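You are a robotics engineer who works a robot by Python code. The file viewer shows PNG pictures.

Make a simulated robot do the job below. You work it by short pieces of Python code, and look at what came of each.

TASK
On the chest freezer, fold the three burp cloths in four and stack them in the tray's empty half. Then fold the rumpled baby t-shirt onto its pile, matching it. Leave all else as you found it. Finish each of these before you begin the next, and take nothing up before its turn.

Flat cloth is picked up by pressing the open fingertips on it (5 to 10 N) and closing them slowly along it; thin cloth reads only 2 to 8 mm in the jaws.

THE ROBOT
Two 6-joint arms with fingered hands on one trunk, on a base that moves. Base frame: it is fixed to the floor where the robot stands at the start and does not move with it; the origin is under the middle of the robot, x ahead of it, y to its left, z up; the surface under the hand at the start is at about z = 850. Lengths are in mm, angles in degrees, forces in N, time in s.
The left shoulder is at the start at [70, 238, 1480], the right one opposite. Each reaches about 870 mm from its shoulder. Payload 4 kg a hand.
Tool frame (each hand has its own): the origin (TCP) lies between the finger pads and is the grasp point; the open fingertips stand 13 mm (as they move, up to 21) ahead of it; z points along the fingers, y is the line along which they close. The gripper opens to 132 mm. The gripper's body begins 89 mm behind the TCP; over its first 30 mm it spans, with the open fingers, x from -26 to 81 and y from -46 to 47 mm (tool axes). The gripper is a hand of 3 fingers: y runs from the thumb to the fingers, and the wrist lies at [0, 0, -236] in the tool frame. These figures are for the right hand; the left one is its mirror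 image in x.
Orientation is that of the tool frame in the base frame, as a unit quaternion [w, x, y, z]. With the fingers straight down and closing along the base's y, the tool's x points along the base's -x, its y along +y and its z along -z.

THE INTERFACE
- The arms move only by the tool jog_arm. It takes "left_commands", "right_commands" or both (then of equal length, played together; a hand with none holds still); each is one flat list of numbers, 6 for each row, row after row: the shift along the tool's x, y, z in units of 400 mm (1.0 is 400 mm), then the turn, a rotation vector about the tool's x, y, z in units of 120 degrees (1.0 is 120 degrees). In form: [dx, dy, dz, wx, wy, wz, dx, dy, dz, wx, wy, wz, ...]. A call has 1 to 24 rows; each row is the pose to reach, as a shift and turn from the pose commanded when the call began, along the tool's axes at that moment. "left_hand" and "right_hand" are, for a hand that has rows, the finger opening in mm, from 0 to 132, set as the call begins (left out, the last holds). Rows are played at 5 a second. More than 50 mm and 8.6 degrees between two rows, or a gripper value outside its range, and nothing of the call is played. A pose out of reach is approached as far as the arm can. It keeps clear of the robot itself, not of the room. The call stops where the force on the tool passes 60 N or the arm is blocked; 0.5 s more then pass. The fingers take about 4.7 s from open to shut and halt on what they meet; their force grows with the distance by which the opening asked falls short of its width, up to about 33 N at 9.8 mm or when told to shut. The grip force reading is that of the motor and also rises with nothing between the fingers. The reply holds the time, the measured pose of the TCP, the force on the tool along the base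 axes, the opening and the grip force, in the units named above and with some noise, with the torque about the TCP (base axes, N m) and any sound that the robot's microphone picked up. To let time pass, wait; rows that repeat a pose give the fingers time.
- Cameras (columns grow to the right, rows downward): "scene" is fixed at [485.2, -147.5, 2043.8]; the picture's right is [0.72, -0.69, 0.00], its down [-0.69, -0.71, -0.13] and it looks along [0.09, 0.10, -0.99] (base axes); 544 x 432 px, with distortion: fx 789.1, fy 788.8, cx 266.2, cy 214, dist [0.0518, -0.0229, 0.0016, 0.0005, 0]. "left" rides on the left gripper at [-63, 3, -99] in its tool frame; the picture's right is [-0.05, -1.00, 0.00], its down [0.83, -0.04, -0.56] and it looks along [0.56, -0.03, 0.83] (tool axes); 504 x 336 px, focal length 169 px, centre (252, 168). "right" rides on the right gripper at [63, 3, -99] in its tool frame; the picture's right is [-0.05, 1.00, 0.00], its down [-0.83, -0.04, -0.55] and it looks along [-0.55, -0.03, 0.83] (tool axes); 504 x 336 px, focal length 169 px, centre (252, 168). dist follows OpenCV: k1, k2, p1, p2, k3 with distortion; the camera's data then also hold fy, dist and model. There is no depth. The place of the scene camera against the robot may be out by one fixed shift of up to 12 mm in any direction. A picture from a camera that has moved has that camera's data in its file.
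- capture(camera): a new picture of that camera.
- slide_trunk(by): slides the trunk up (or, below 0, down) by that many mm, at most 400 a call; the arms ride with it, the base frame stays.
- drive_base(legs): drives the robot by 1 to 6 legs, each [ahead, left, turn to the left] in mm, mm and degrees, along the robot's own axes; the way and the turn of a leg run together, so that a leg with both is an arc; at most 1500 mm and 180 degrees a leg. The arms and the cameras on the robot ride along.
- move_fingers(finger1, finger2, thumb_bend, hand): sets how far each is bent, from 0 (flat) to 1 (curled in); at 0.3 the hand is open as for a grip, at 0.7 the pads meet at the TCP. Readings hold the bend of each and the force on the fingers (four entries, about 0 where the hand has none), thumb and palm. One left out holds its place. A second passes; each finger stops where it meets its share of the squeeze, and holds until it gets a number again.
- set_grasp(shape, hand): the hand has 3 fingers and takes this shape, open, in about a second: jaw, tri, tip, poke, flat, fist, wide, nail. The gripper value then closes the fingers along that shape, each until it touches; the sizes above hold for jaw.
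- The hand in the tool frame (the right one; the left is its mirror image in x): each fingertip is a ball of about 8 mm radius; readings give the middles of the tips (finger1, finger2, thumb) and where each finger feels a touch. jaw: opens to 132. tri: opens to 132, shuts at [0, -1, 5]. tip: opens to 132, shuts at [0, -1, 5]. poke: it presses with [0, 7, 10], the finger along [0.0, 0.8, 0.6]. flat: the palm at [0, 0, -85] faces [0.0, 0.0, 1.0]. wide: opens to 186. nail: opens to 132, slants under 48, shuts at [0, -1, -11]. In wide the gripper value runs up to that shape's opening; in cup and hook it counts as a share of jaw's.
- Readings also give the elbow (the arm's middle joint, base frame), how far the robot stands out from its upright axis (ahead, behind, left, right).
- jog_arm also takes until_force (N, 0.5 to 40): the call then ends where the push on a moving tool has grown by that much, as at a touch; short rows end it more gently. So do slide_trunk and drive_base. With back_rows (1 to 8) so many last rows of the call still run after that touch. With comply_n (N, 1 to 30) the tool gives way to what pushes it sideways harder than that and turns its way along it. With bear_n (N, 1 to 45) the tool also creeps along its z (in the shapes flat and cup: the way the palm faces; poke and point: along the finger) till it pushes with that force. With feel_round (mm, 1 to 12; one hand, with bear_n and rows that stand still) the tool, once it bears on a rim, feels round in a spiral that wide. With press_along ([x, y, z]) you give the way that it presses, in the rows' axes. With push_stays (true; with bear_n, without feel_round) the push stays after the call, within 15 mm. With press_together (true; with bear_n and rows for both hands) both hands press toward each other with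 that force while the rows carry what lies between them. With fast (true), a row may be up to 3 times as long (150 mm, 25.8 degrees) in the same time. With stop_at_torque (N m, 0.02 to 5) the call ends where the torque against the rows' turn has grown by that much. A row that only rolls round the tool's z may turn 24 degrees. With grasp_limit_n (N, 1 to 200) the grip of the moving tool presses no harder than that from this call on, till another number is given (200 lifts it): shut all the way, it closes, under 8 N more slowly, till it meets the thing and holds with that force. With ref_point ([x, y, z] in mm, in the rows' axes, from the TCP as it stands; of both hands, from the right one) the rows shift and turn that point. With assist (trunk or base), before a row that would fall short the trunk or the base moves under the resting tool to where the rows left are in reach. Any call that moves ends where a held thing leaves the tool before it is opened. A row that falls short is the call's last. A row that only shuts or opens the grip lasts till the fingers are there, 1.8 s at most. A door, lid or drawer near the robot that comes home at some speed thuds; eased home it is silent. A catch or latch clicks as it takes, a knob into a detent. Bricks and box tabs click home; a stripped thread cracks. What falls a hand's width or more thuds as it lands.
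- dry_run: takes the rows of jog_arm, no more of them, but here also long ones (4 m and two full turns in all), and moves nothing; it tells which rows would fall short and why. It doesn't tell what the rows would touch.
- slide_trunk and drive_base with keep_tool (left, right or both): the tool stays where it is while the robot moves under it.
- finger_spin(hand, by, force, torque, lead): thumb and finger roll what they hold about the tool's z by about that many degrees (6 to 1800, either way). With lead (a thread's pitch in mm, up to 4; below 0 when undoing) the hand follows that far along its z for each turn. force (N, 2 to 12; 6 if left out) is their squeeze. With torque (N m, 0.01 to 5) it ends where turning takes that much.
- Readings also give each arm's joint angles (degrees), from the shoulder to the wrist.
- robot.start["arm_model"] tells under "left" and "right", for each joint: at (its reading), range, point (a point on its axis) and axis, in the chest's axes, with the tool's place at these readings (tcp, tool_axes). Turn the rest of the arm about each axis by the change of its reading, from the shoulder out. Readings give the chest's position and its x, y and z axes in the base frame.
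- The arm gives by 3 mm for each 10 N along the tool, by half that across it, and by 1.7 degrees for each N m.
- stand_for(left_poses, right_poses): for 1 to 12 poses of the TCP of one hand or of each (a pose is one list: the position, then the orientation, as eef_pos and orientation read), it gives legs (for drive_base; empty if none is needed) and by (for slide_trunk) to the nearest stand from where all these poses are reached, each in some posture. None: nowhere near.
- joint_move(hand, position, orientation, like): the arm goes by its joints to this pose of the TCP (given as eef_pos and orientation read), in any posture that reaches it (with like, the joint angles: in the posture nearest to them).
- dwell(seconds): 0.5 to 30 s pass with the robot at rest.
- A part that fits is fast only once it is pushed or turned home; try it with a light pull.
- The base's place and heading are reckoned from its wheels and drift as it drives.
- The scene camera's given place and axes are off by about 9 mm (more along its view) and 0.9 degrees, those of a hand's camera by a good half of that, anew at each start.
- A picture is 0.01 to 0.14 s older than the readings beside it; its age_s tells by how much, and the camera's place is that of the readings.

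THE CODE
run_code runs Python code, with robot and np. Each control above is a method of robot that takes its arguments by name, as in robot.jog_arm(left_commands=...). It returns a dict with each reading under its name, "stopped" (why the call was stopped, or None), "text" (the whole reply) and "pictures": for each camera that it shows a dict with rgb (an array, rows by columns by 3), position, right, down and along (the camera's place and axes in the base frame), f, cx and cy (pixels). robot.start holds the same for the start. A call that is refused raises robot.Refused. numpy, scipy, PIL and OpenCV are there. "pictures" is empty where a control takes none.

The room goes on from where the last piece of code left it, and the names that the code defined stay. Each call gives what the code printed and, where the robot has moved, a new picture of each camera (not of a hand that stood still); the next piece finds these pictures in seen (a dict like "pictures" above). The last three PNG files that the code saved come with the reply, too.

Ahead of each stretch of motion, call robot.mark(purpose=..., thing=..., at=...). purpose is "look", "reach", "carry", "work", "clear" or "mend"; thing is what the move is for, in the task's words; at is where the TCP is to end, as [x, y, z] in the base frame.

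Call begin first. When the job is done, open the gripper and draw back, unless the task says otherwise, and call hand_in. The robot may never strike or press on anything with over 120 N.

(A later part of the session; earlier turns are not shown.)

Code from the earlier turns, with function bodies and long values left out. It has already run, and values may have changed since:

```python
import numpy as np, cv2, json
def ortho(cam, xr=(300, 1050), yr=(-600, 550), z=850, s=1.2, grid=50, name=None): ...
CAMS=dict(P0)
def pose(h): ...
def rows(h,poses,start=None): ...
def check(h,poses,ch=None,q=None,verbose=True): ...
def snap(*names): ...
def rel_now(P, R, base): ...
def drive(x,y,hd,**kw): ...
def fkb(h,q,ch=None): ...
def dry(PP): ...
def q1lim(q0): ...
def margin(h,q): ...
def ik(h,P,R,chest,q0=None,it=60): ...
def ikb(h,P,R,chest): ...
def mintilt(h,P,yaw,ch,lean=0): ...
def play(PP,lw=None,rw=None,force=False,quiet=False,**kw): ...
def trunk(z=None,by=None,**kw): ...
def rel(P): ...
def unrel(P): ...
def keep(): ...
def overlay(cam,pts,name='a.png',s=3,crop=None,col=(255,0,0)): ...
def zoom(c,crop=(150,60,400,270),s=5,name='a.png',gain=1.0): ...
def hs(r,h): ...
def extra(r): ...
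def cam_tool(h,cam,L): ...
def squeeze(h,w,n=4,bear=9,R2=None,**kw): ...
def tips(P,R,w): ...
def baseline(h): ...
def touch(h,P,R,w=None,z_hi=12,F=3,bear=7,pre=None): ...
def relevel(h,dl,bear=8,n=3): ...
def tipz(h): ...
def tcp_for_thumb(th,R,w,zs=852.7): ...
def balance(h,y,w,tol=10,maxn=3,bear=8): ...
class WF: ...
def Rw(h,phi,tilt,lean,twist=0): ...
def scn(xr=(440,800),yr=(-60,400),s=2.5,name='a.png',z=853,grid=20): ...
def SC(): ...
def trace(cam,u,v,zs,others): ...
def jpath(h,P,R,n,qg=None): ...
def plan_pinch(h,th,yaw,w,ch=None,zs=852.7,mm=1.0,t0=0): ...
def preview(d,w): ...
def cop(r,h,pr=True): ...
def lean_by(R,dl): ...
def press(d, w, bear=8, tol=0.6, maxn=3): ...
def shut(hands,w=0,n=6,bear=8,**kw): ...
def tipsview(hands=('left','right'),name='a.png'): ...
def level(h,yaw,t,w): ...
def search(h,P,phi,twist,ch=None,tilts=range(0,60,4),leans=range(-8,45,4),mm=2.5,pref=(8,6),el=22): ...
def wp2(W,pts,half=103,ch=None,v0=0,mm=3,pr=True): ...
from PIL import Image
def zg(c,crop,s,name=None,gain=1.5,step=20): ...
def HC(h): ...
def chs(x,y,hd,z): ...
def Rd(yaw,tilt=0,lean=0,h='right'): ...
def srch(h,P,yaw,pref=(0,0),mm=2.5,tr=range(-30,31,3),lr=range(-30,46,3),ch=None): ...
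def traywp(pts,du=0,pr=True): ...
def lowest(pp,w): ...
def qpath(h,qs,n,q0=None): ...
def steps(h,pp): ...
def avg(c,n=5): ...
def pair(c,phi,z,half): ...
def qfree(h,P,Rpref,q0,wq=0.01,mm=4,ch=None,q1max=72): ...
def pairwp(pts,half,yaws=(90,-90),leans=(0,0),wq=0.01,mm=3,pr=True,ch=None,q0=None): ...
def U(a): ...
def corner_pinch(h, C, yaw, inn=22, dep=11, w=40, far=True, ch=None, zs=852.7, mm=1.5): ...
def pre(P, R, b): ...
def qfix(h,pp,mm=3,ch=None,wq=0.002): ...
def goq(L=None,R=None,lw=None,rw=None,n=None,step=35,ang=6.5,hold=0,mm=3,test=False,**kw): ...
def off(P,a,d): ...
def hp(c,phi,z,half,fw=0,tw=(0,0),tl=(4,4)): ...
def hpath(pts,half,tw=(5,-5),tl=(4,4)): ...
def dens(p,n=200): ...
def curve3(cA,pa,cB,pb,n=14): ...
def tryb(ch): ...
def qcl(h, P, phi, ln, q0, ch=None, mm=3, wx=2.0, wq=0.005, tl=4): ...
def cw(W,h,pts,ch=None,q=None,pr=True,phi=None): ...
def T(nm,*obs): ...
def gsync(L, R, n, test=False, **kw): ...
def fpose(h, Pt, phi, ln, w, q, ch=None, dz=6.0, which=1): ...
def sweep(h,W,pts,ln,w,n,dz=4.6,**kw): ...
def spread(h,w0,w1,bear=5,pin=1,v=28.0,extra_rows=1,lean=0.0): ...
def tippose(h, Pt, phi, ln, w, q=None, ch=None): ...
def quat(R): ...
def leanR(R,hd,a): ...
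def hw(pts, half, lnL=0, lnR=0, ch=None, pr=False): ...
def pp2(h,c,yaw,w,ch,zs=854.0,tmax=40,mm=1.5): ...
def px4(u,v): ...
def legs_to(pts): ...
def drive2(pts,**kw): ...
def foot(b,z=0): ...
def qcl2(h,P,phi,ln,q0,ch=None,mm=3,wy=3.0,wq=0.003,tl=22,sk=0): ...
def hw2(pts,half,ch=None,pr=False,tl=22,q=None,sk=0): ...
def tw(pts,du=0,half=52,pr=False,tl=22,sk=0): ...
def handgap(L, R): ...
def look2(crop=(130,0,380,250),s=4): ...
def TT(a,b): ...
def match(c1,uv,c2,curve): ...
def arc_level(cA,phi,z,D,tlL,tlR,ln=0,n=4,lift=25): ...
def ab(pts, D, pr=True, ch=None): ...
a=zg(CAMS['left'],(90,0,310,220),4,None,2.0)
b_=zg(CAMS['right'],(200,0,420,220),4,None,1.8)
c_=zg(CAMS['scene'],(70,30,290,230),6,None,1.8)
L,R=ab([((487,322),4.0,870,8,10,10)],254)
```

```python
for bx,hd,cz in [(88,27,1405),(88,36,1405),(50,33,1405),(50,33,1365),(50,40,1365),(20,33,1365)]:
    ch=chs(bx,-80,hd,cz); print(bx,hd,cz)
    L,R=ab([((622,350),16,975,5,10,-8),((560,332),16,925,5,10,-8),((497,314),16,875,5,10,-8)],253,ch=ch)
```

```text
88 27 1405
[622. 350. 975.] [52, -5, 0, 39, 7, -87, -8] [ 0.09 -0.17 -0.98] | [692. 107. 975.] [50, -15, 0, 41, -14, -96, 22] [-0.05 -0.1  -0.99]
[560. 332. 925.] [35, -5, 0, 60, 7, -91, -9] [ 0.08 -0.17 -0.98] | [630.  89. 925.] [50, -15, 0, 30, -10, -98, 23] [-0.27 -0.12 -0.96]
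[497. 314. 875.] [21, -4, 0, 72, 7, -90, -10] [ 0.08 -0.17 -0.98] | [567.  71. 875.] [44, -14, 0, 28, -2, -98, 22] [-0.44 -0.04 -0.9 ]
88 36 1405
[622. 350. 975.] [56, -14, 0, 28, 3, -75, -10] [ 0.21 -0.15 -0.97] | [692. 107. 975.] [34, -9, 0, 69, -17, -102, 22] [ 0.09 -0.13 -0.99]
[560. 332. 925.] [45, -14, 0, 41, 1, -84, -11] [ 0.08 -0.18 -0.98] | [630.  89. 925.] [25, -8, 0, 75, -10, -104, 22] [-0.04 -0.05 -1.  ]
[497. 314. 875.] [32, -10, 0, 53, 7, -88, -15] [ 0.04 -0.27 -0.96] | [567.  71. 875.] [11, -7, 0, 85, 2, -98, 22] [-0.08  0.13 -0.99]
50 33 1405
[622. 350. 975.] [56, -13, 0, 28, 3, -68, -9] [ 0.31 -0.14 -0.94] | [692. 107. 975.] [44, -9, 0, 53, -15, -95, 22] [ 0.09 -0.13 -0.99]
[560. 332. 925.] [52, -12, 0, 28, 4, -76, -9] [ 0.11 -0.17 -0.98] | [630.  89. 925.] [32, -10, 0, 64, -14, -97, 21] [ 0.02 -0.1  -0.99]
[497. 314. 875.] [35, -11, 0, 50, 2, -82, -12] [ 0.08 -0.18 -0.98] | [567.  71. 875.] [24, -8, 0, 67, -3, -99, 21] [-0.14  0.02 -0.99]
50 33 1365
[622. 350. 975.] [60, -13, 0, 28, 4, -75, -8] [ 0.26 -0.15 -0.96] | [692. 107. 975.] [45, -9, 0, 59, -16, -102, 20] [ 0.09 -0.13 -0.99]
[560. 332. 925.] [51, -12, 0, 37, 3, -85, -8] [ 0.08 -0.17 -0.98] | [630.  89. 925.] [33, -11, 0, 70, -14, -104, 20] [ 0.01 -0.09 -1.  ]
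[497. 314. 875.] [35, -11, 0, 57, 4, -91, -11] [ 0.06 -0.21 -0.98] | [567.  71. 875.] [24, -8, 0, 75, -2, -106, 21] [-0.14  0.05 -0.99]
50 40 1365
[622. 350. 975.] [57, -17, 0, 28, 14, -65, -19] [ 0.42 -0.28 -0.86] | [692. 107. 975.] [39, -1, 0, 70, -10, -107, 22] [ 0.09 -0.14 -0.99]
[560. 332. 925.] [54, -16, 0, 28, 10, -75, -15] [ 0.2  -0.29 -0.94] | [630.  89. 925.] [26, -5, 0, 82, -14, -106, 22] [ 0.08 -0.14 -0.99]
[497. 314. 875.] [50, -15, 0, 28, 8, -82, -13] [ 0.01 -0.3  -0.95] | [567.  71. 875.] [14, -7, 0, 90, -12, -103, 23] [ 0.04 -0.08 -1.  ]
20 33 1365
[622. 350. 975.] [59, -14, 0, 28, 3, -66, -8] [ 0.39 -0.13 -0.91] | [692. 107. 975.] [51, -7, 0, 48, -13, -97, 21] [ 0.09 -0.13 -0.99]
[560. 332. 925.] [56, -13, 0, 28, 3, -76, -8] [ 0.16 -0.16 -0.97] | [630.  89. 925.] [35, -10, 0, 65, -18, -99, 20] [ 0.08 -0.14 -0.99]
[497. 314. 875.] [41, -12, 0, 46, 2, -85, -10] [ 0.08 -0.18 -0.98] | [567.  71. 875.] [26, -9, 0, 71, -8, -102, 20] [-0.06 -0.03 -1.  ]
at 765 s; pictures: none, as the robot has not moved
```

```python
robot.mark(purpose='mend',thing='blue burp cloth: lay the first fold again',at=[670,100,985])
L,R=ab([((515,322),10,905,8,10,0),((550,332),14,945,8,10,-5)],253,pr=False)
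r=gsync(L,R,8)
drive(88,-80,36,keep_tool='both')
L,R=ab([((590,342),16,992,8,8,-12),((610,347),16,1000,8,8,-12)],254)
r=gsync(L,R,7)
look2((110,0,400,290),3)
```

```text
dist [254, 254, 253, 253, 253, 253, 253, 253] (np.float64(15.3), np.float64(1.9)) (np.float64(19.5), np.float64(5.8)) low 863 859
NOTE ["left joints allow a turn about the tool's z of: [160.0, -180.0]", "right joints allow a turn about the tool's z of: [150.0, -190.0]"]
t 767.5 stopped None
  left [550.5, 332.7, 945.0] F [0.2, -0.1, 0.1] w 3.2 gf 15.1 q [31.0, -4.0, 0.0, 69.8, 8.2, -94.9, -10.8]
  right [610.4, 87.2, 939.2] F [0.2, 0.5, -0.6] w 0.0 gf 14.7 q [34.2, -11.3, 0.0, 61.4, 4.9, -106.1, 22.2]
t 769.5 stopped None
  left [551.5, 331.6, 944.5] F [0.1, 0.3, 0.3] w 3.2 gf 14.6 q [37.9, -13.9, 0.0, 56.4, 0.6, -89.4, -14.5]
  right [610.2, 85.5, 938.9] F [-0.1, 0.4, -0.6] w 0.0 gf 14.4 q [26.8, -1.0, 0.0, 74.7, 14.6, -110.3, 27.5]
[89.2, -81.5, 35.8] [91.2, -77.4, 1405.7]
[590. 342. 992.] [50, -15, 0, 44, 0, -88, -9] [ 0.13 -0.15 -0.98] | [660.  98. 992.] [32, -10, 0, 75, -17, -109, 20] [ 0.02 -0.13 -0.99]
[ 610.  347. 1000.] [57, -15, 0, 32, 1, -83, -8] [ 0.14 -0.14 -0.98] | [ 680.  103. 1000.] [35, -11, 0, 73, -21, -107, 20] [ 0.08 -0.17 -0.98]
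dist [253, 253, 254, 254, 254, 254, 254] (np.float64(14.6), np.float64(2.8)) (np.float64(16.8), np.float64(5.5)) low 938 931
NOTE ["left joints allow a turn about the tool's z of: [160.0, -180.0]", "right joints allow a turn about the tool's z of: [150.0, -190.0]"]
t 772.1 stopped None
  left [610.4, 347.6, 999.8] F [0.1, 0.0, 0.2] w 3.2 gf 14.7 q [55.1, -15.1, 0.0, 35.9, 0.4, -84.5, -8.6]
  right [680.0, 102.6, 999.9] F [-0.1, 0.0, -0.4] w 0.0 gf 15.4 q [34.3, -11.1, 0.0, 73.9, -21.3, -107.6, 19.8]
at 773 s; pictures: scene, right, left, a.png
```

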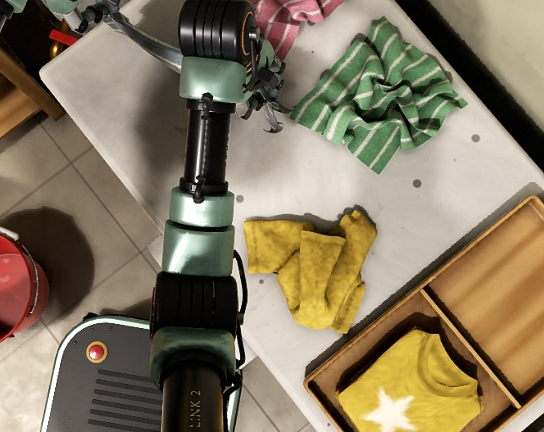

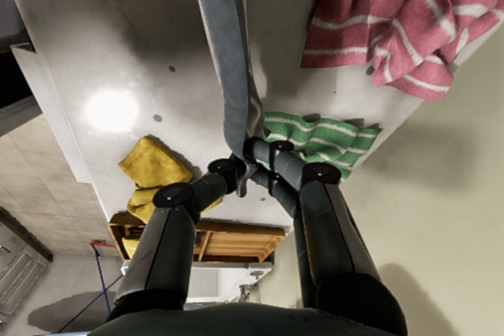

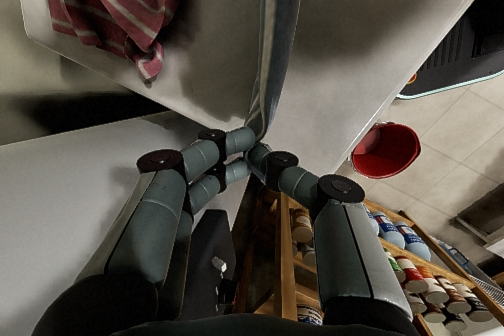

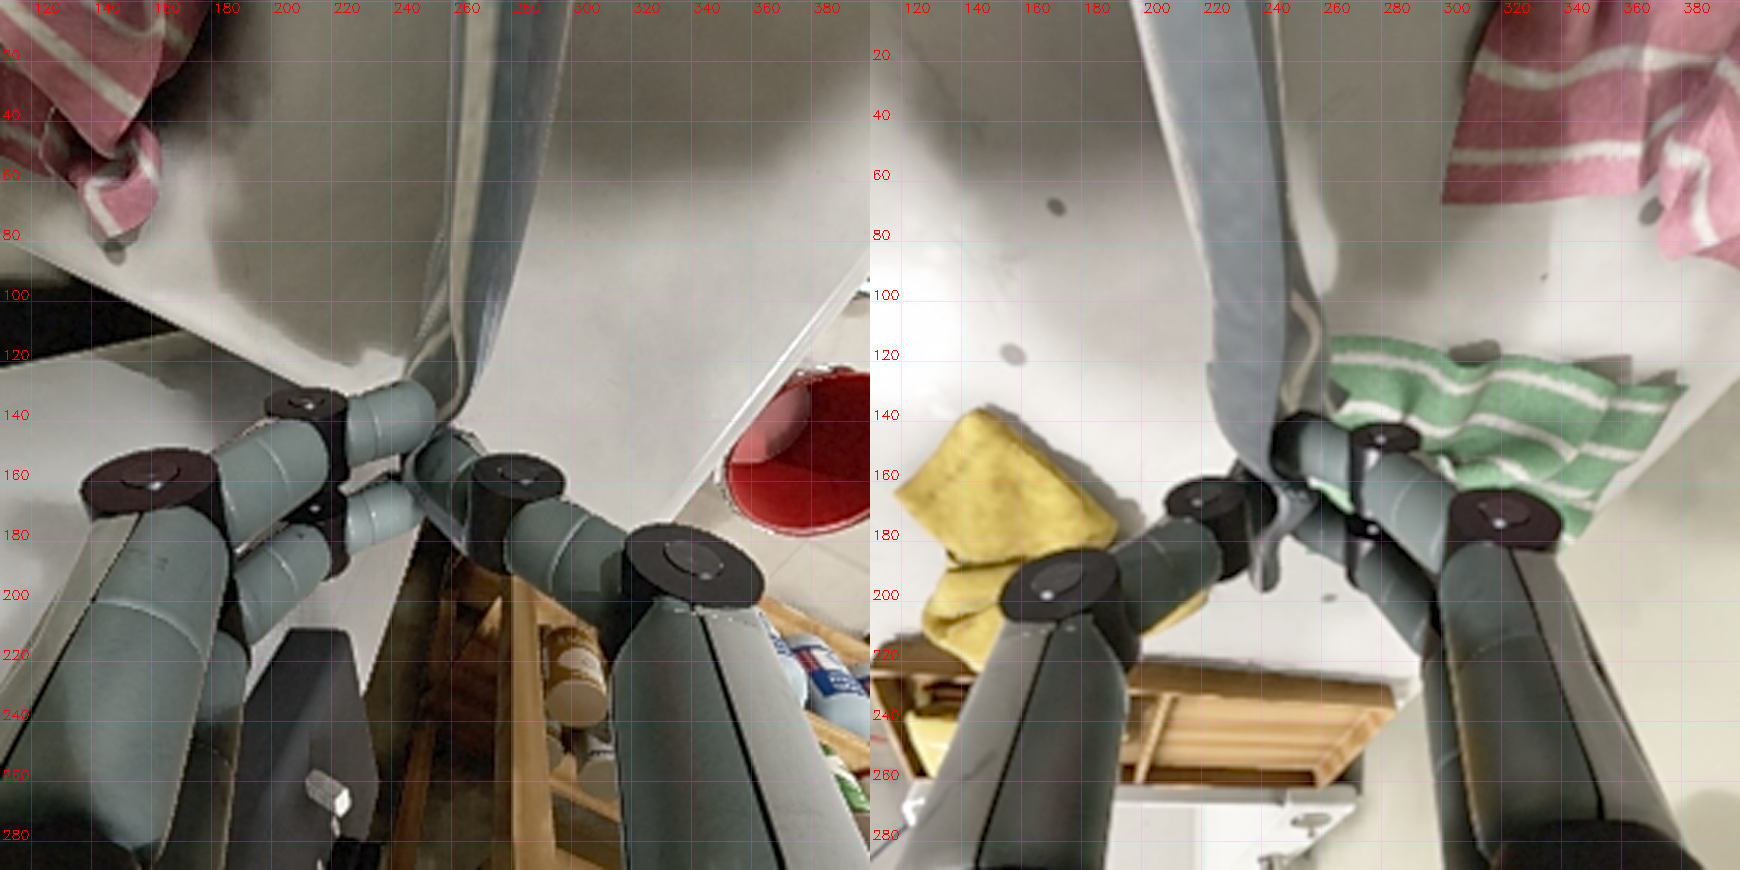

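```python
A0=np.array([610,347.]); u16=U(16)[:2]
def sp(s,h,ln=8,tl=8,tr=-12): return (A0+u16*s,16,851+h,ln,tl,tr)
L,R=ab([sp(0,138),sp(-28,119),sp(-18,111),sp(2,104),sp(-2,92)],254,pr=False)
robot.mark(purpose='work',thing='blue burp cloth: lay the first fold',at=[float(x) for x in R[-1][0]])
r=gsync(L,R,12)
avg('scene',4);avg('left',3);avg('right',3)
Image.fromarray(np.hstack([zg(CAMS['scene'],(80,0,300,220),4,None,1.7),zg(CAMS['left'],(190,0,330,220),4,None,1.7),zg(CAMS['right'],(180,0,320,220),4,None,1.7)])).save('a.png')
```

```text
dist [254, 254, 254, 254, 254, 254, 254, 254, 254, 254, 254, 254] (np.float64(11.2), np.float64(1.4)) (np.float64(11.4), np.float64(1.8)) low 929 929
NOTE ["left joints allow a turn about the tool's z of: [160.0, -180.0]", "right joints allow a turn about the tool's z of: [150.0, -190.0]"]
t 776.0 stopped None
  left [607.2, 346.4, 942.6] F [0.6, 0.2, 0.4] w 3.2 gf 14.5 q [50.9, -14.6, 0.0, 32.7, -0.3, -74.0, -9.7]
  right [678.5, 101.7, 943.1] F [-0.3, 0.1, -0.3] w 0.0 gf 14.8 q [31.7, -10.6, 0.0, 67.6, -20.8, -98.5, 22.4]
at 776 s; pictures: scene, right, left, a.png
```

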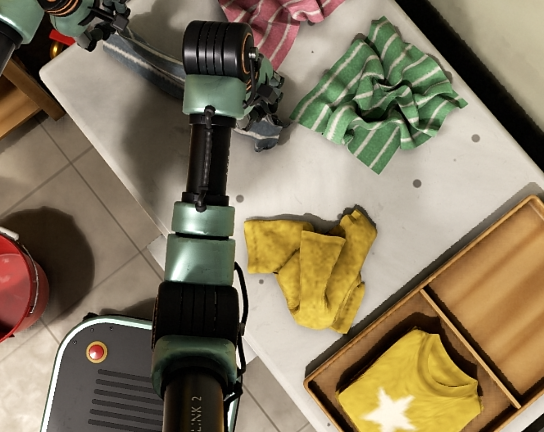

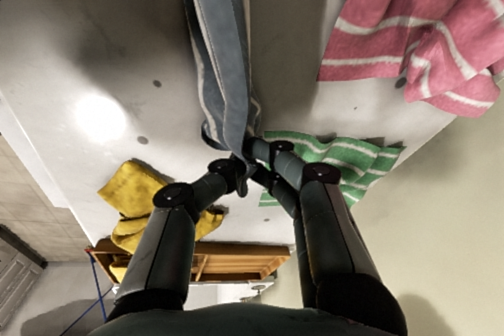

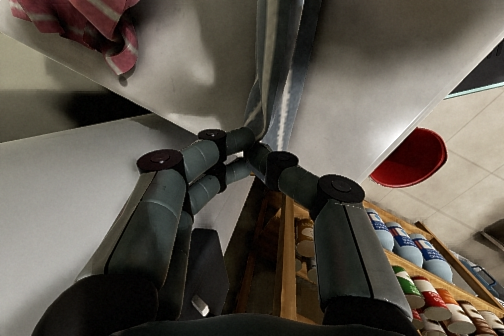

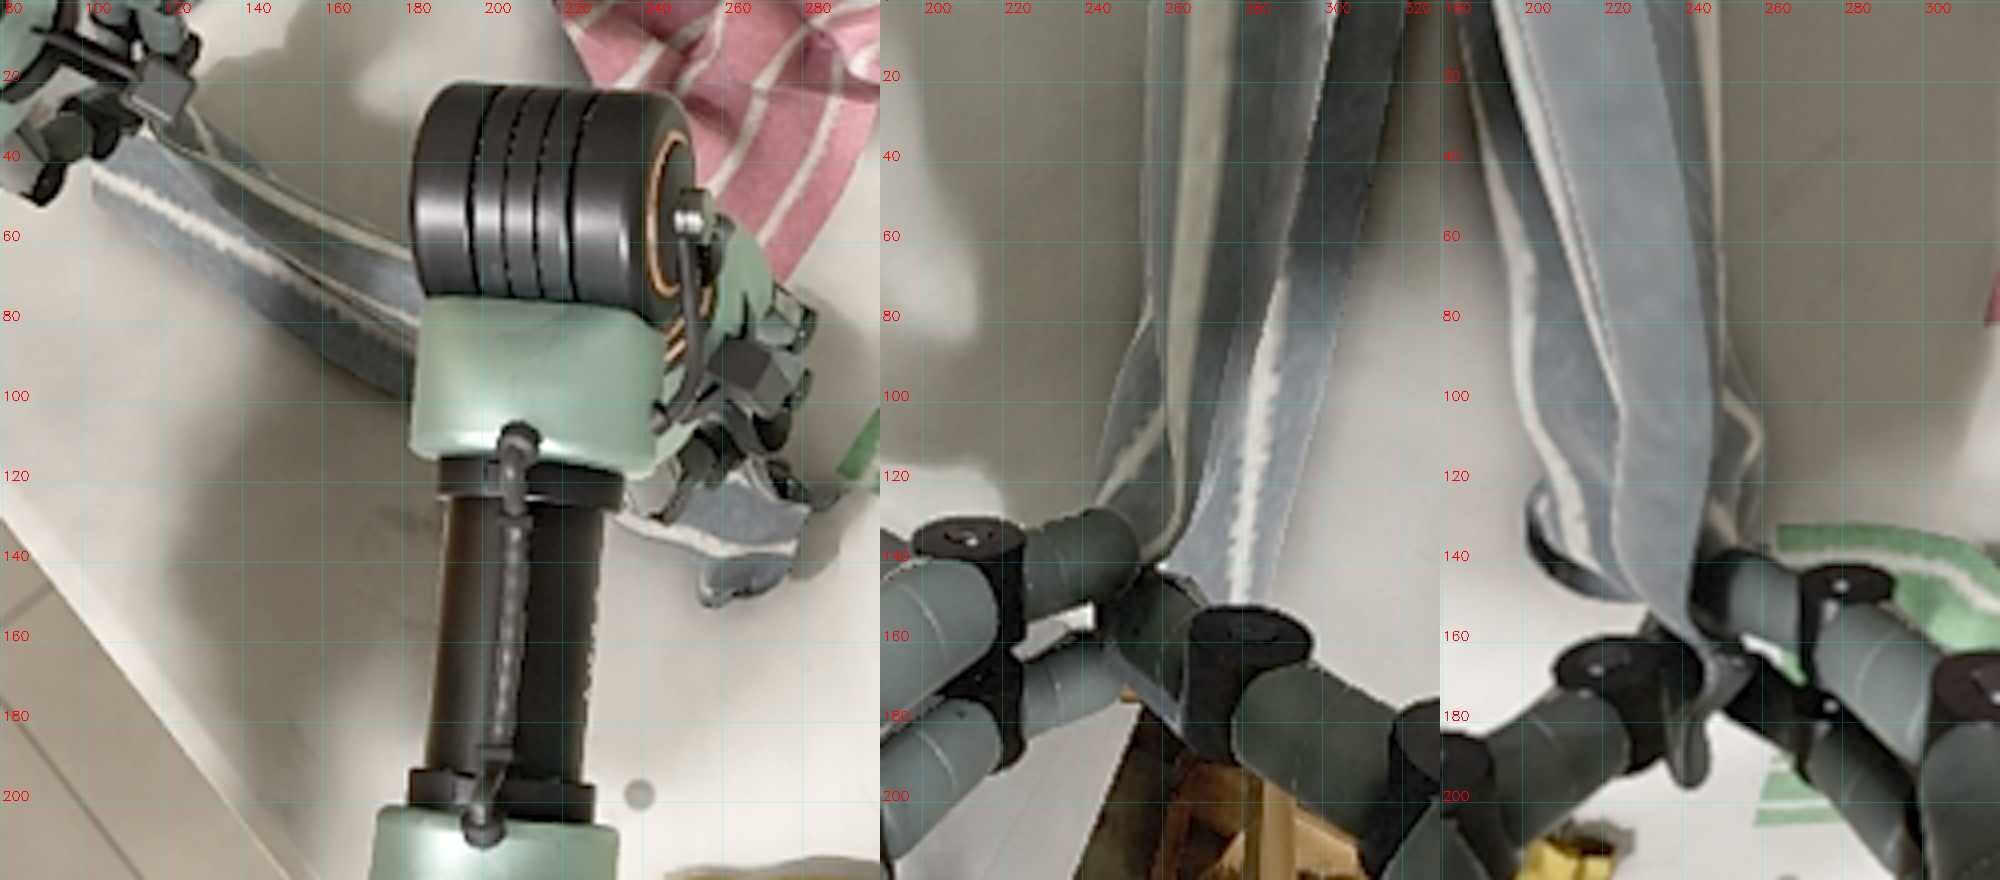

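```python
L,R=ab([sp(-22,80),sp(-52,54,8,8,-6),sp(-84,26,8,8,0)],254,pr=True)
robot.mark(purpose='work',thing='blue burp cloth: lay the first fold',at=[float(x) for x in R[-1][0]])
r=gsync(L,R,10)
avg('scene',4);avg('left',4);avg('right',4)
Image.fromarray(np.hstack([zg(CAMS['left'],(90,0,320,220),4,None,2.0),zg(CAMS['right'],(180,0,420,220),4,None,1.8)])).save('a.png')
zg(CAMS['scene'],(70,10,300,210),5,'b.png',1.7)
```

```text
[589. 341. 931.] [52, -14, 0, 29, 1, -75, -10] [ 0.14 -0.14 -0.98] | [659.  97. 931.] [30, -10, 0, 67, -17, -100, 22] [ 0.03 -0.14 -0.99]
[560. 333. 905.] [44, -13, 0, 39, 1, -79, -12] [ 0.12 -0.16 -0.98] | [630.  88. 905.] [23, -8, 0, 75, -8, -98, 22] [ 0.01 -0.   -1.  ]
[529. 324. 877.] [38, -12, 0, 44, 4, -80, -14] [ 0.09 -0.21 -0.97] | [599.  80. 877.] [12, -7, 0, 85, -1, -91, 21] [ 0.06  0.13 -0.99]
dist [255, 254, 254, 254, 254, 254, 254, 254, 254, 254] (np.float64(13.3), np.float64(1.4)) (np.float64(13.2), np.float64(2.9)) low 862 863
NOTE ["left joints allow a turn about the tool's z of: [150.0, -180.0]", "right joints allow a turn about the tool's z of: [150.0, -190.0]"]
t 778.6 stopped None
  left [528.7, 323.3, 877.7] F [0.3, 0.1, 0.4] w 3.2 gf 15.4 q [36.5, -11.8, 0.0, 46.8, 3.8, -81.4, -13.9]
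  right [599.2, 79.6, 877.9] F [-0.3, 0.4, -0.4] w 0.0 gf 15.2 q [11.9, -6.9, 0.0, 85.7, -1.4, -91.6, 20.4]
at 779 s; pictures: scene, right, left, a.png, b.png
```

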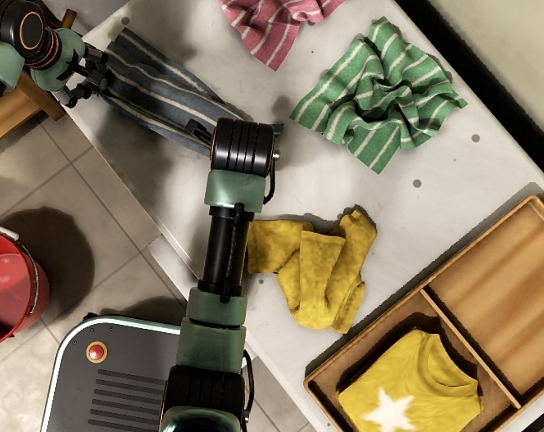

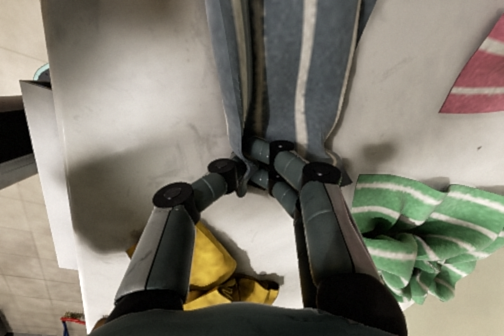

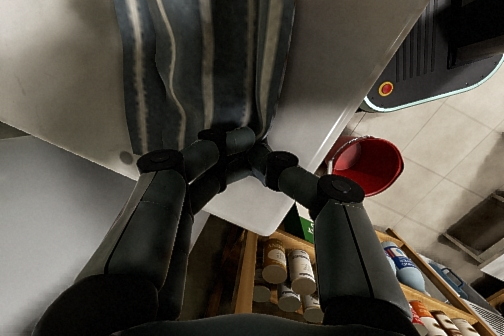

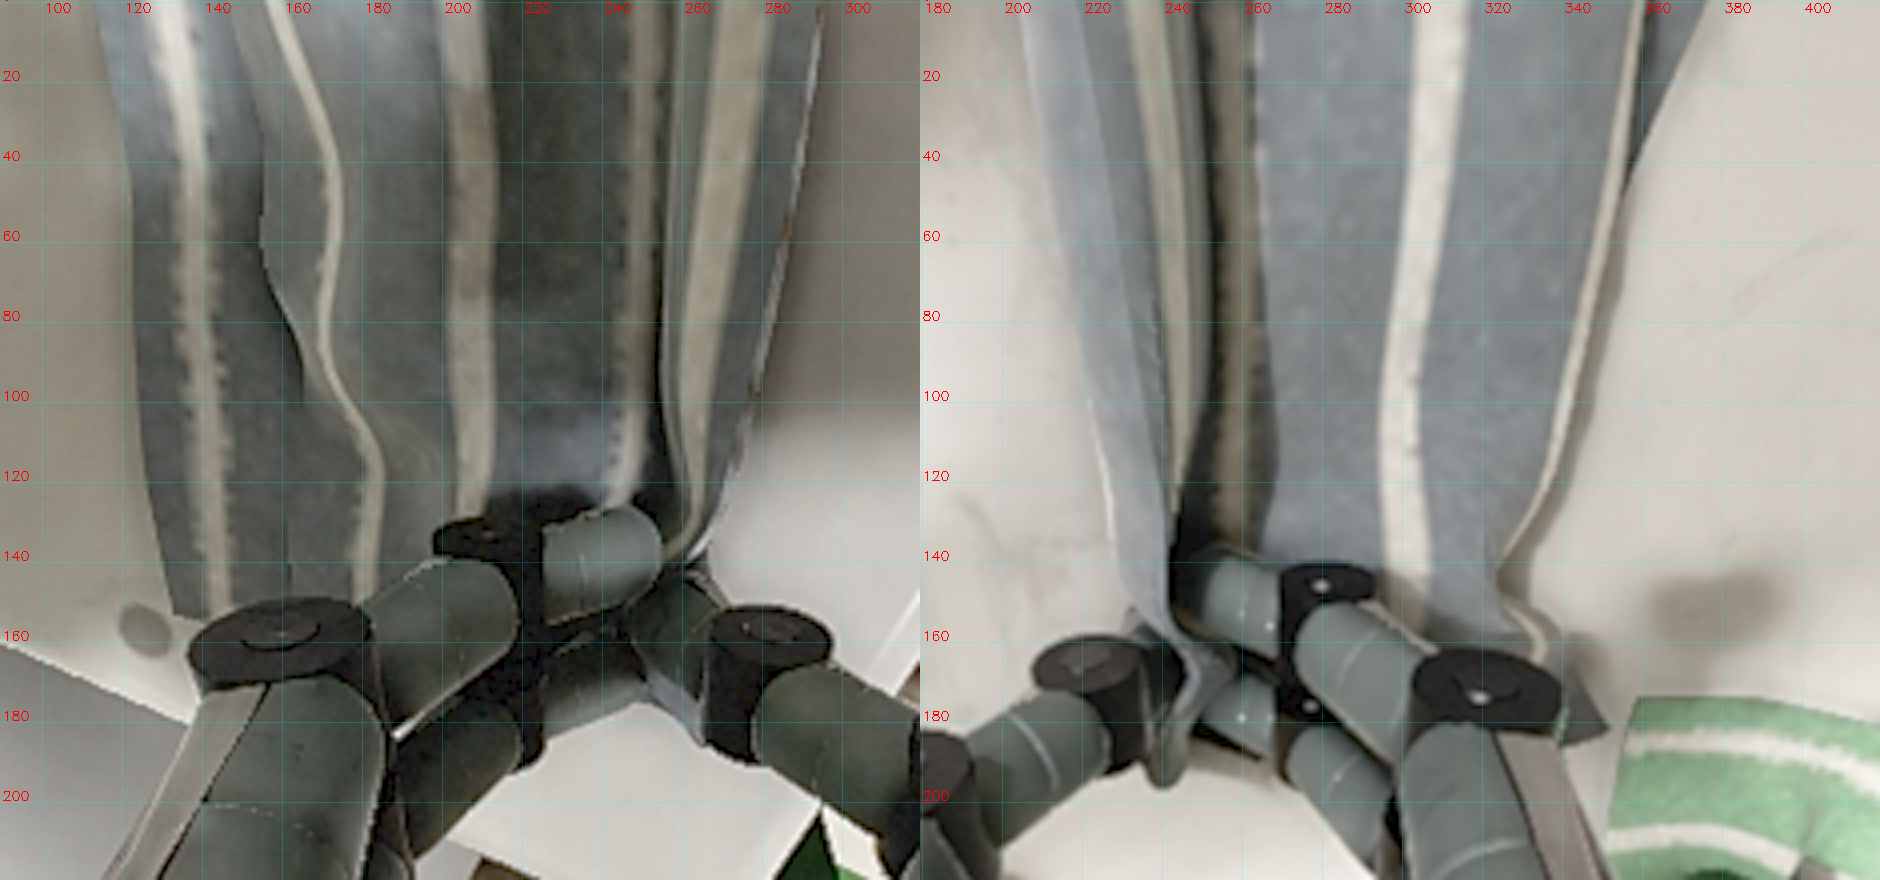

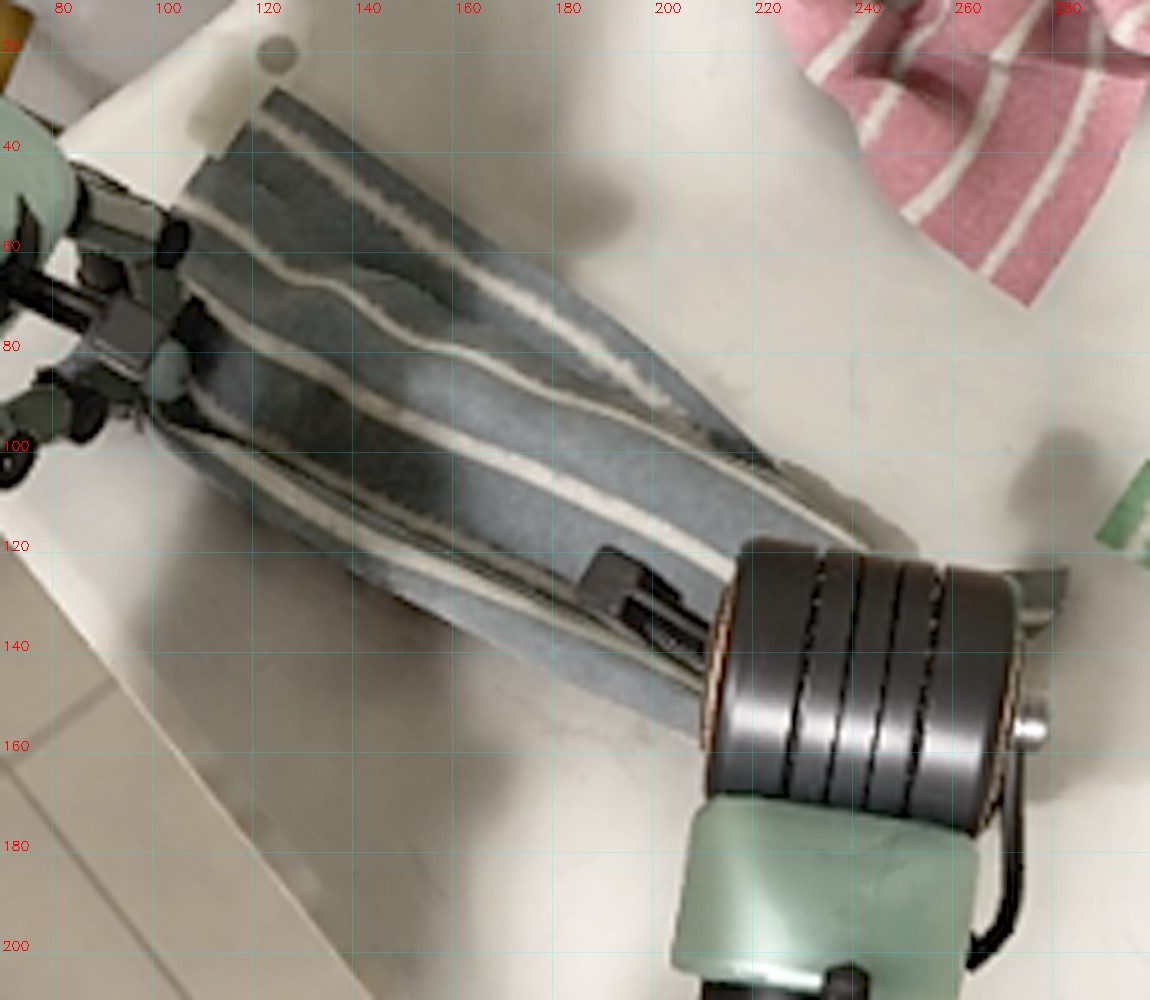

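```python
L,R=ab([sp(-105,30,8,8,2),sp(-128,22,8,8,4)],254,pr=True)
robot.mark(purpose='mend',thing='blue burp cloth: bare the lower edge',at=[float(x) for x in R[-1][0]])
r=gsync(L,R,6)
avg('scene',4);avg('left',4);avg('right',4)
Image.fromarray(np.hstack([zg(CAMS['left'],(70,0,300,220),4,None,2.0),zg(CAMS['right'],(200,0,440,220),4,None,1.8)])).save('a.png')
```

```text
[509. 318. 881.] [33, -11, 0, 52, 7, -85, -15] [ 0.08 -0.26 -0.96] | [579.  74. 881.] [8, -7, 0, 91, 2, -91, 20] [ 0.07  0.18 -0.98]
[487. 312. 873.] [29, -9, 0, 58, 9, -88, -16] [ 0.07 -0.29 -0.95] | [557.  68. 873.] [3, -7, 0, 94, 4, -90, 19] [ 0.07  0.22 -0.97]
dist [254, 254, 254, 254, 254, 254] (np.float64(9.0), np.float64(1.1)) (np.float64(9.0), np.float64(1.3)) low 857 858
NOTE ["left joints allow a turn about the tool's z of: [150.0, -180.0]", "right joints allow a turn about the tool's z of: [150.0, -190.0]"]
t 781.1 stopped None
  left [487.6, 311.4, 873.4] F [-0.1, 0.2, 1.4] w 3.4 gf 14.7 q [28.2, -9.6, 0.0, 59.3, 8.8, -88.3, -16.1]
  right [556.6, 67.8, 873.2] F [-0.2, 0.4, -0.6] w 0.0 gf 14.7 q [2.8, -7.1, 0.0, 95.3, 3.5, -89.9, 19.3]
at 781 s; pictures: scene, right, left, a.png
```

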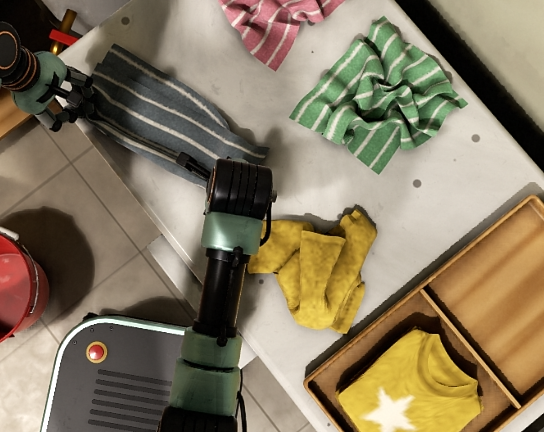

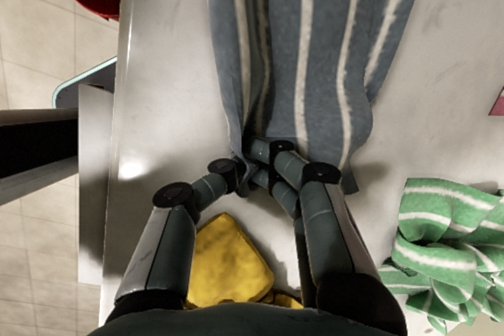

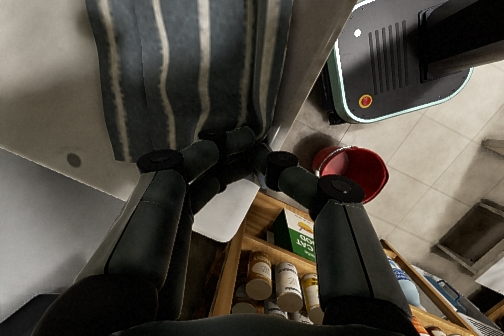

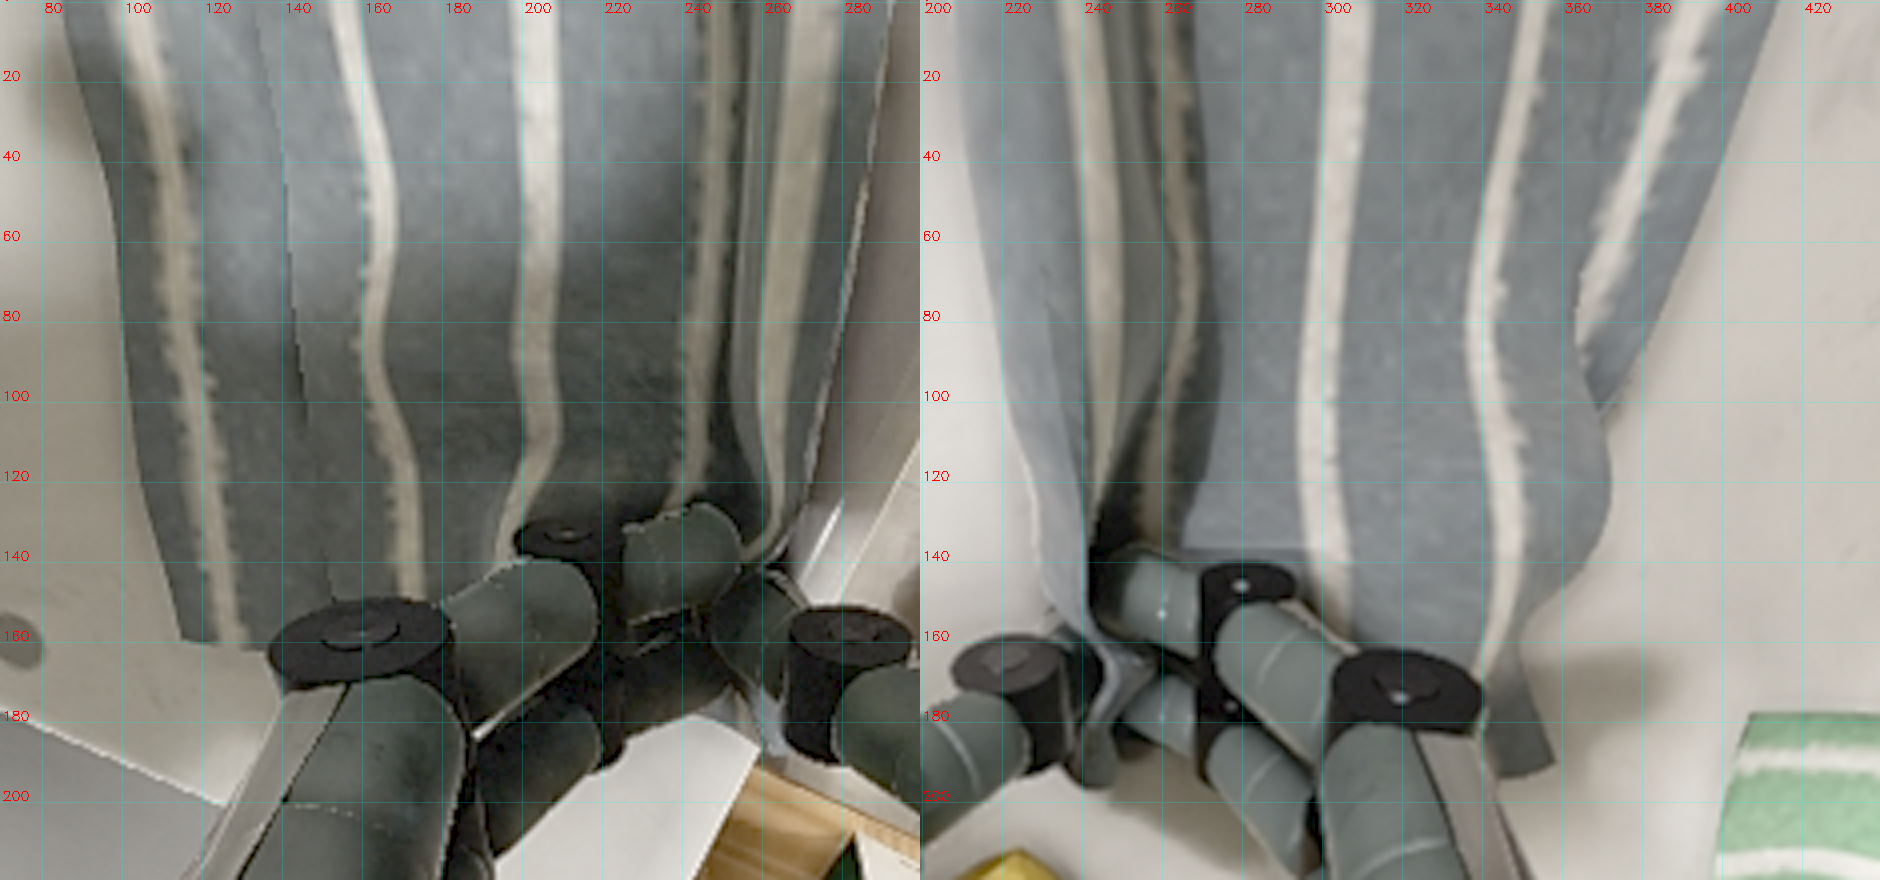

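```python
robot.mark(purpose='clear',thing='blue burp cloth',at=[650,10,985])
PP={}
for h in ('left','right'):
    P,R_=pose(h); PP[h]=[(P-np.r_[u16,0]*4*(i+1)+[0,0,1.0*(i+1)],R_) for i in range(4)]
play(PP,lw=34,rw=34,force=True)
PLn,RLn=pose('left'); PRn,RRn=pose('right')
goq(L=[(PLn+[0,0,60],RLn),(PLn+[10,25,130],RLn)],R=[(PRn+[0,0,60],RRn),(PRn+[30,-70,140],RRn)],lw=46,rw=56)
avg('scene',5); scn((420,800),(-20,400),2.5,'a.png')
```

```text
NOTE ["left joints allow a turn about the tool's z of: [150.0, -180.0]", "right joints allow a turn about the tool's z of: [150.0, -190.0]"]
t 782.3 stopped None
  left [472.3, 306.9, 876.7] F [0.3, 0.4, 0.3] w 34.4 gf 0.1 q [24.6, -9.6, 0.0, 65.5, 8.5, -90.9, -16.3]
  right [541.2, 63.0, 877.0] F [-0.1, 0.5, -0.6] w 35.3 gf 0.0 q [0.1, -8.5, 0.0, 98.8, 2.1, -90.8, 18.8]
left dev max 4 end 0 (np.float64(27.0), np.float64(2.3))
right dev max 3 end 2 (np.float64(34.4), np.float64(2.7))
NOTE ["left joints allow a turn about the tool's z of: [160.0, -180.0]", "right joints allow a turn about the tool's z of: [140.0, -200.0]"]
t 784.1 stopped None
  left [481.8, 331.9, 1006.6] F [0.1, 0.0, 0.6] w 46.4 gf 0.1 q [31.3, -9.1, 0.0, 79.2, 10.2, -110.7, -12.1]
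  right [571.3, -6.8, 1017.2] F [-0.1, 0.6, -0.4] w 55.7 gf 0.1 q [3.2, 10.8, 0.0, 121.7, 24.4, -112.7, 31.7]
at 784 s; pictures: scene, right, left, a.png
```

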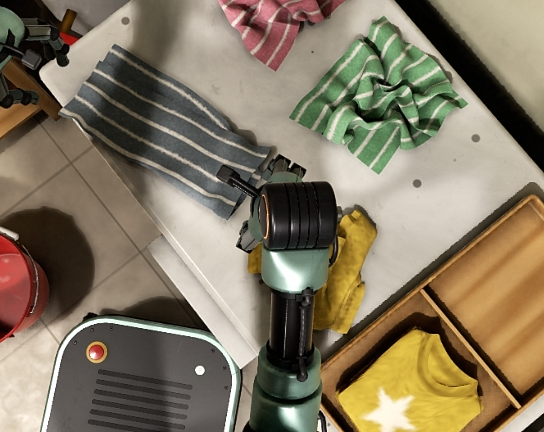

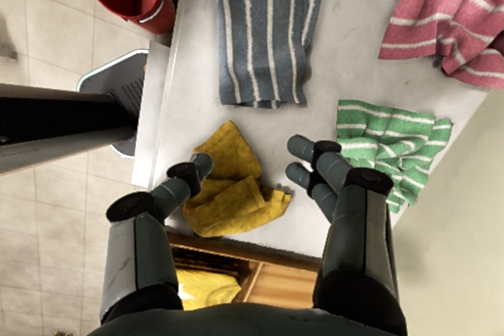

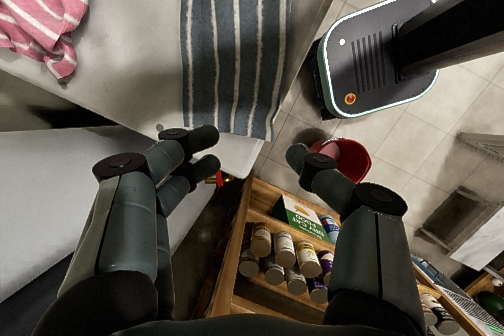

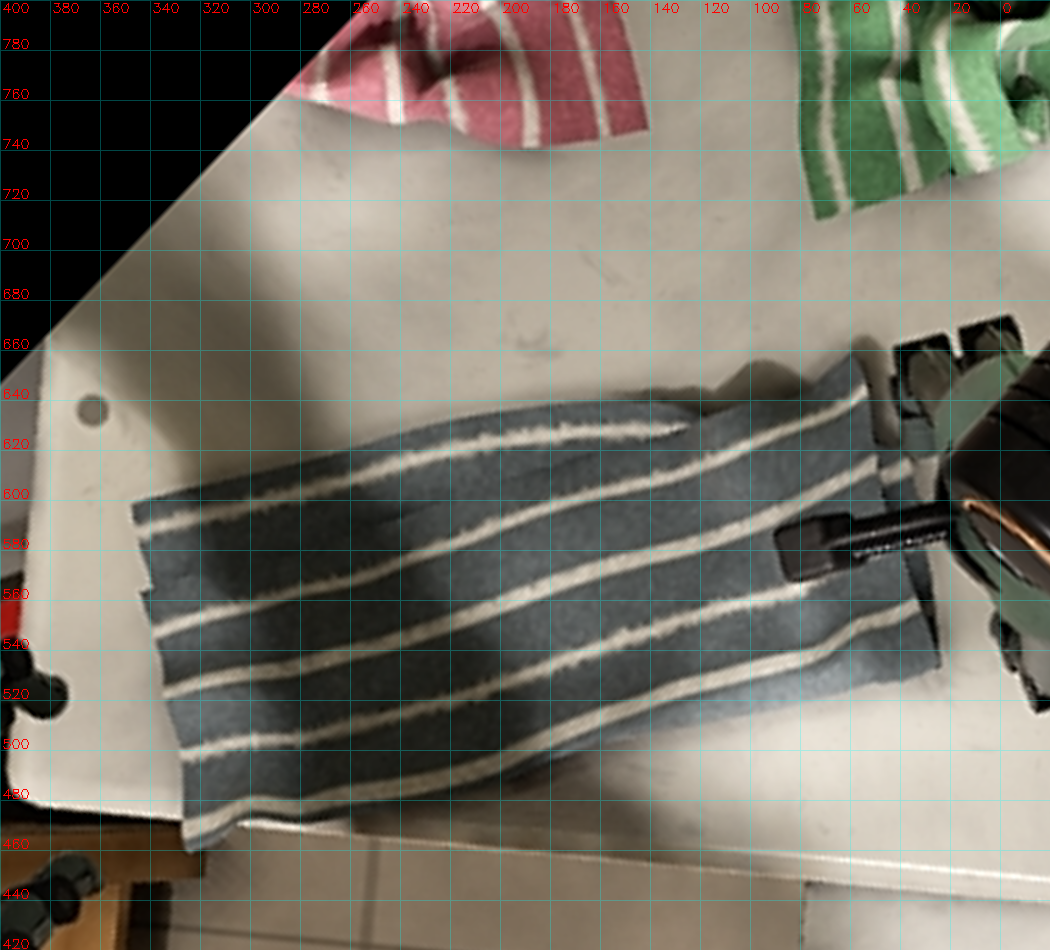

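```python
M=np.array([635.3,197.6]); yawM=-80; w=46
cM=M+U(190)[:2]*11
for hd in (5,10,15,20):
    ch=chs(88,-80,hd,1405)
    for t in (-4,0):
        R=level('left',yawM,t,w); P=tcp_for_thumb(cM-U(yawM)[:2]*(w/2+8.5),R,w,852.7)
        print(hd,t,P.round(),[ (round(s[0],1),s[1].round().astype(int).tolist()) for s in [ikb('left',P+[0,0,dz],R,ch) for dz in (-4,25)]])
print(tips(P,R,w).round(1))
```

```text
5 -4 [624. 196. 867.] [(9.6, [23, -1, 0, 68, -1, -87, -85]), (9.5, [23, -1, 0, 73, -1, -92, -85])]
5 0 [624. 196. 866.] [(10.5, [27, -1, 0, 62, -2, -89, -84]), (10.3, [26, -1, 0, 68, -2, -95, -84])]
10 -4 [624. 196. 867.] [(5.4, [27, -7, 0, 61, -6, -84, -87]), (4.8, [27, -7, 0, 67, -6, -90, -87])]
10 0 [624. 196. 866.] [(6.5, [31, -7, 0, 54, -6, -86, -86]), (5.9, [31, -7, 0, 61, -6, -92, -87])]
15 -4 [624. 196. 867.] [(1.7, [32, -12, 0, 52, -10, -81, -88]), (0.8, [31, -12, 0, 59, -10, -87, -89])]
15 0 [624. 196. 866.] [(3.1, [37, -11, 0, 44, -10, -82, -87]), (2.1, [35, -12, 0, 52, -10, -88, -88])]
20 -4 [624. 196. 867.] [(-1.3, [37, -16, 0, 42, -13, -76, -88]), (-2.6, [35, -17, 0, 50, -13, -83, -89])]
20 0 [624. 196. 866.] [(0.9, [45, -16, 0, 29, -12, -75, -86]), (-0.9, [41, -16, 0, 41, -13, -83, -87])]
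[[641.6 166.7 860.7]
 [618.3 162.6 860.7]
 [619.  226.7 862.3]]
at 784 s; pictures: none, as the robot has not moved
```

```python
RM=level('left',yawM,-3,w); PM=tcp_for_thumb(cM-U(yawM)[:2]*(w/2+8.5),RM,w,852.7)
robot.mark(purpose='reach',thing='blue burp cloth: middle of its edge',at=[float(x) for x in PM])
drive(88,-80,12)
goq(L=[(PM+[0,0,70],RM),(PM+[0,0,22],RM)],lw=46)
avg('left',4); preview({'left':(PM,RM)},w)
ortho(HC('left'),xr=(500,720),yr=(20,380),s=3,grid=20,name='b.png',z=853)
```

```text
t 786.0 stopped None
  left [614.1, 138.6, 1006.8] F [0.3, -0.1, 0.3] w 46.4 gf 0.0 q [31.3, -9.1, 0.0, 79.1, 10.2, -110.8, -12.2]
  right [558.8, -207.5, 1016.8] F [-0.1, 0.5, -0.7] w 55.7 gf 0.2 q [2.9, 11.0, 0.0, 121.8, 24.6, -112.1, 31.8]
[83.2, -80.2, 11.5] [89.7, -77.2, 1405.7]
NOTE ["left joints allow a turn about the tool's z of: [80.0, -260.0]"]
t 789.3 stopped None
  left [623.9, 195.3, 888.4] F [0.1, 0.0, 0.5] w 46.4 gf 0.1 q [29.6, -9.1, 0.0, 61.9, -7.7, -88.7, -87.6]
  right [558.7, -207.9, 1016.9] F [-0.2, 0.5, -0.4] w 55.7 gf 0.1 q [2.9, 11.0, 0.0, 121.8, 24.6, -112.2, 31.8]
at 789 s; pictures: scene, right, left, a.png, b.png
```

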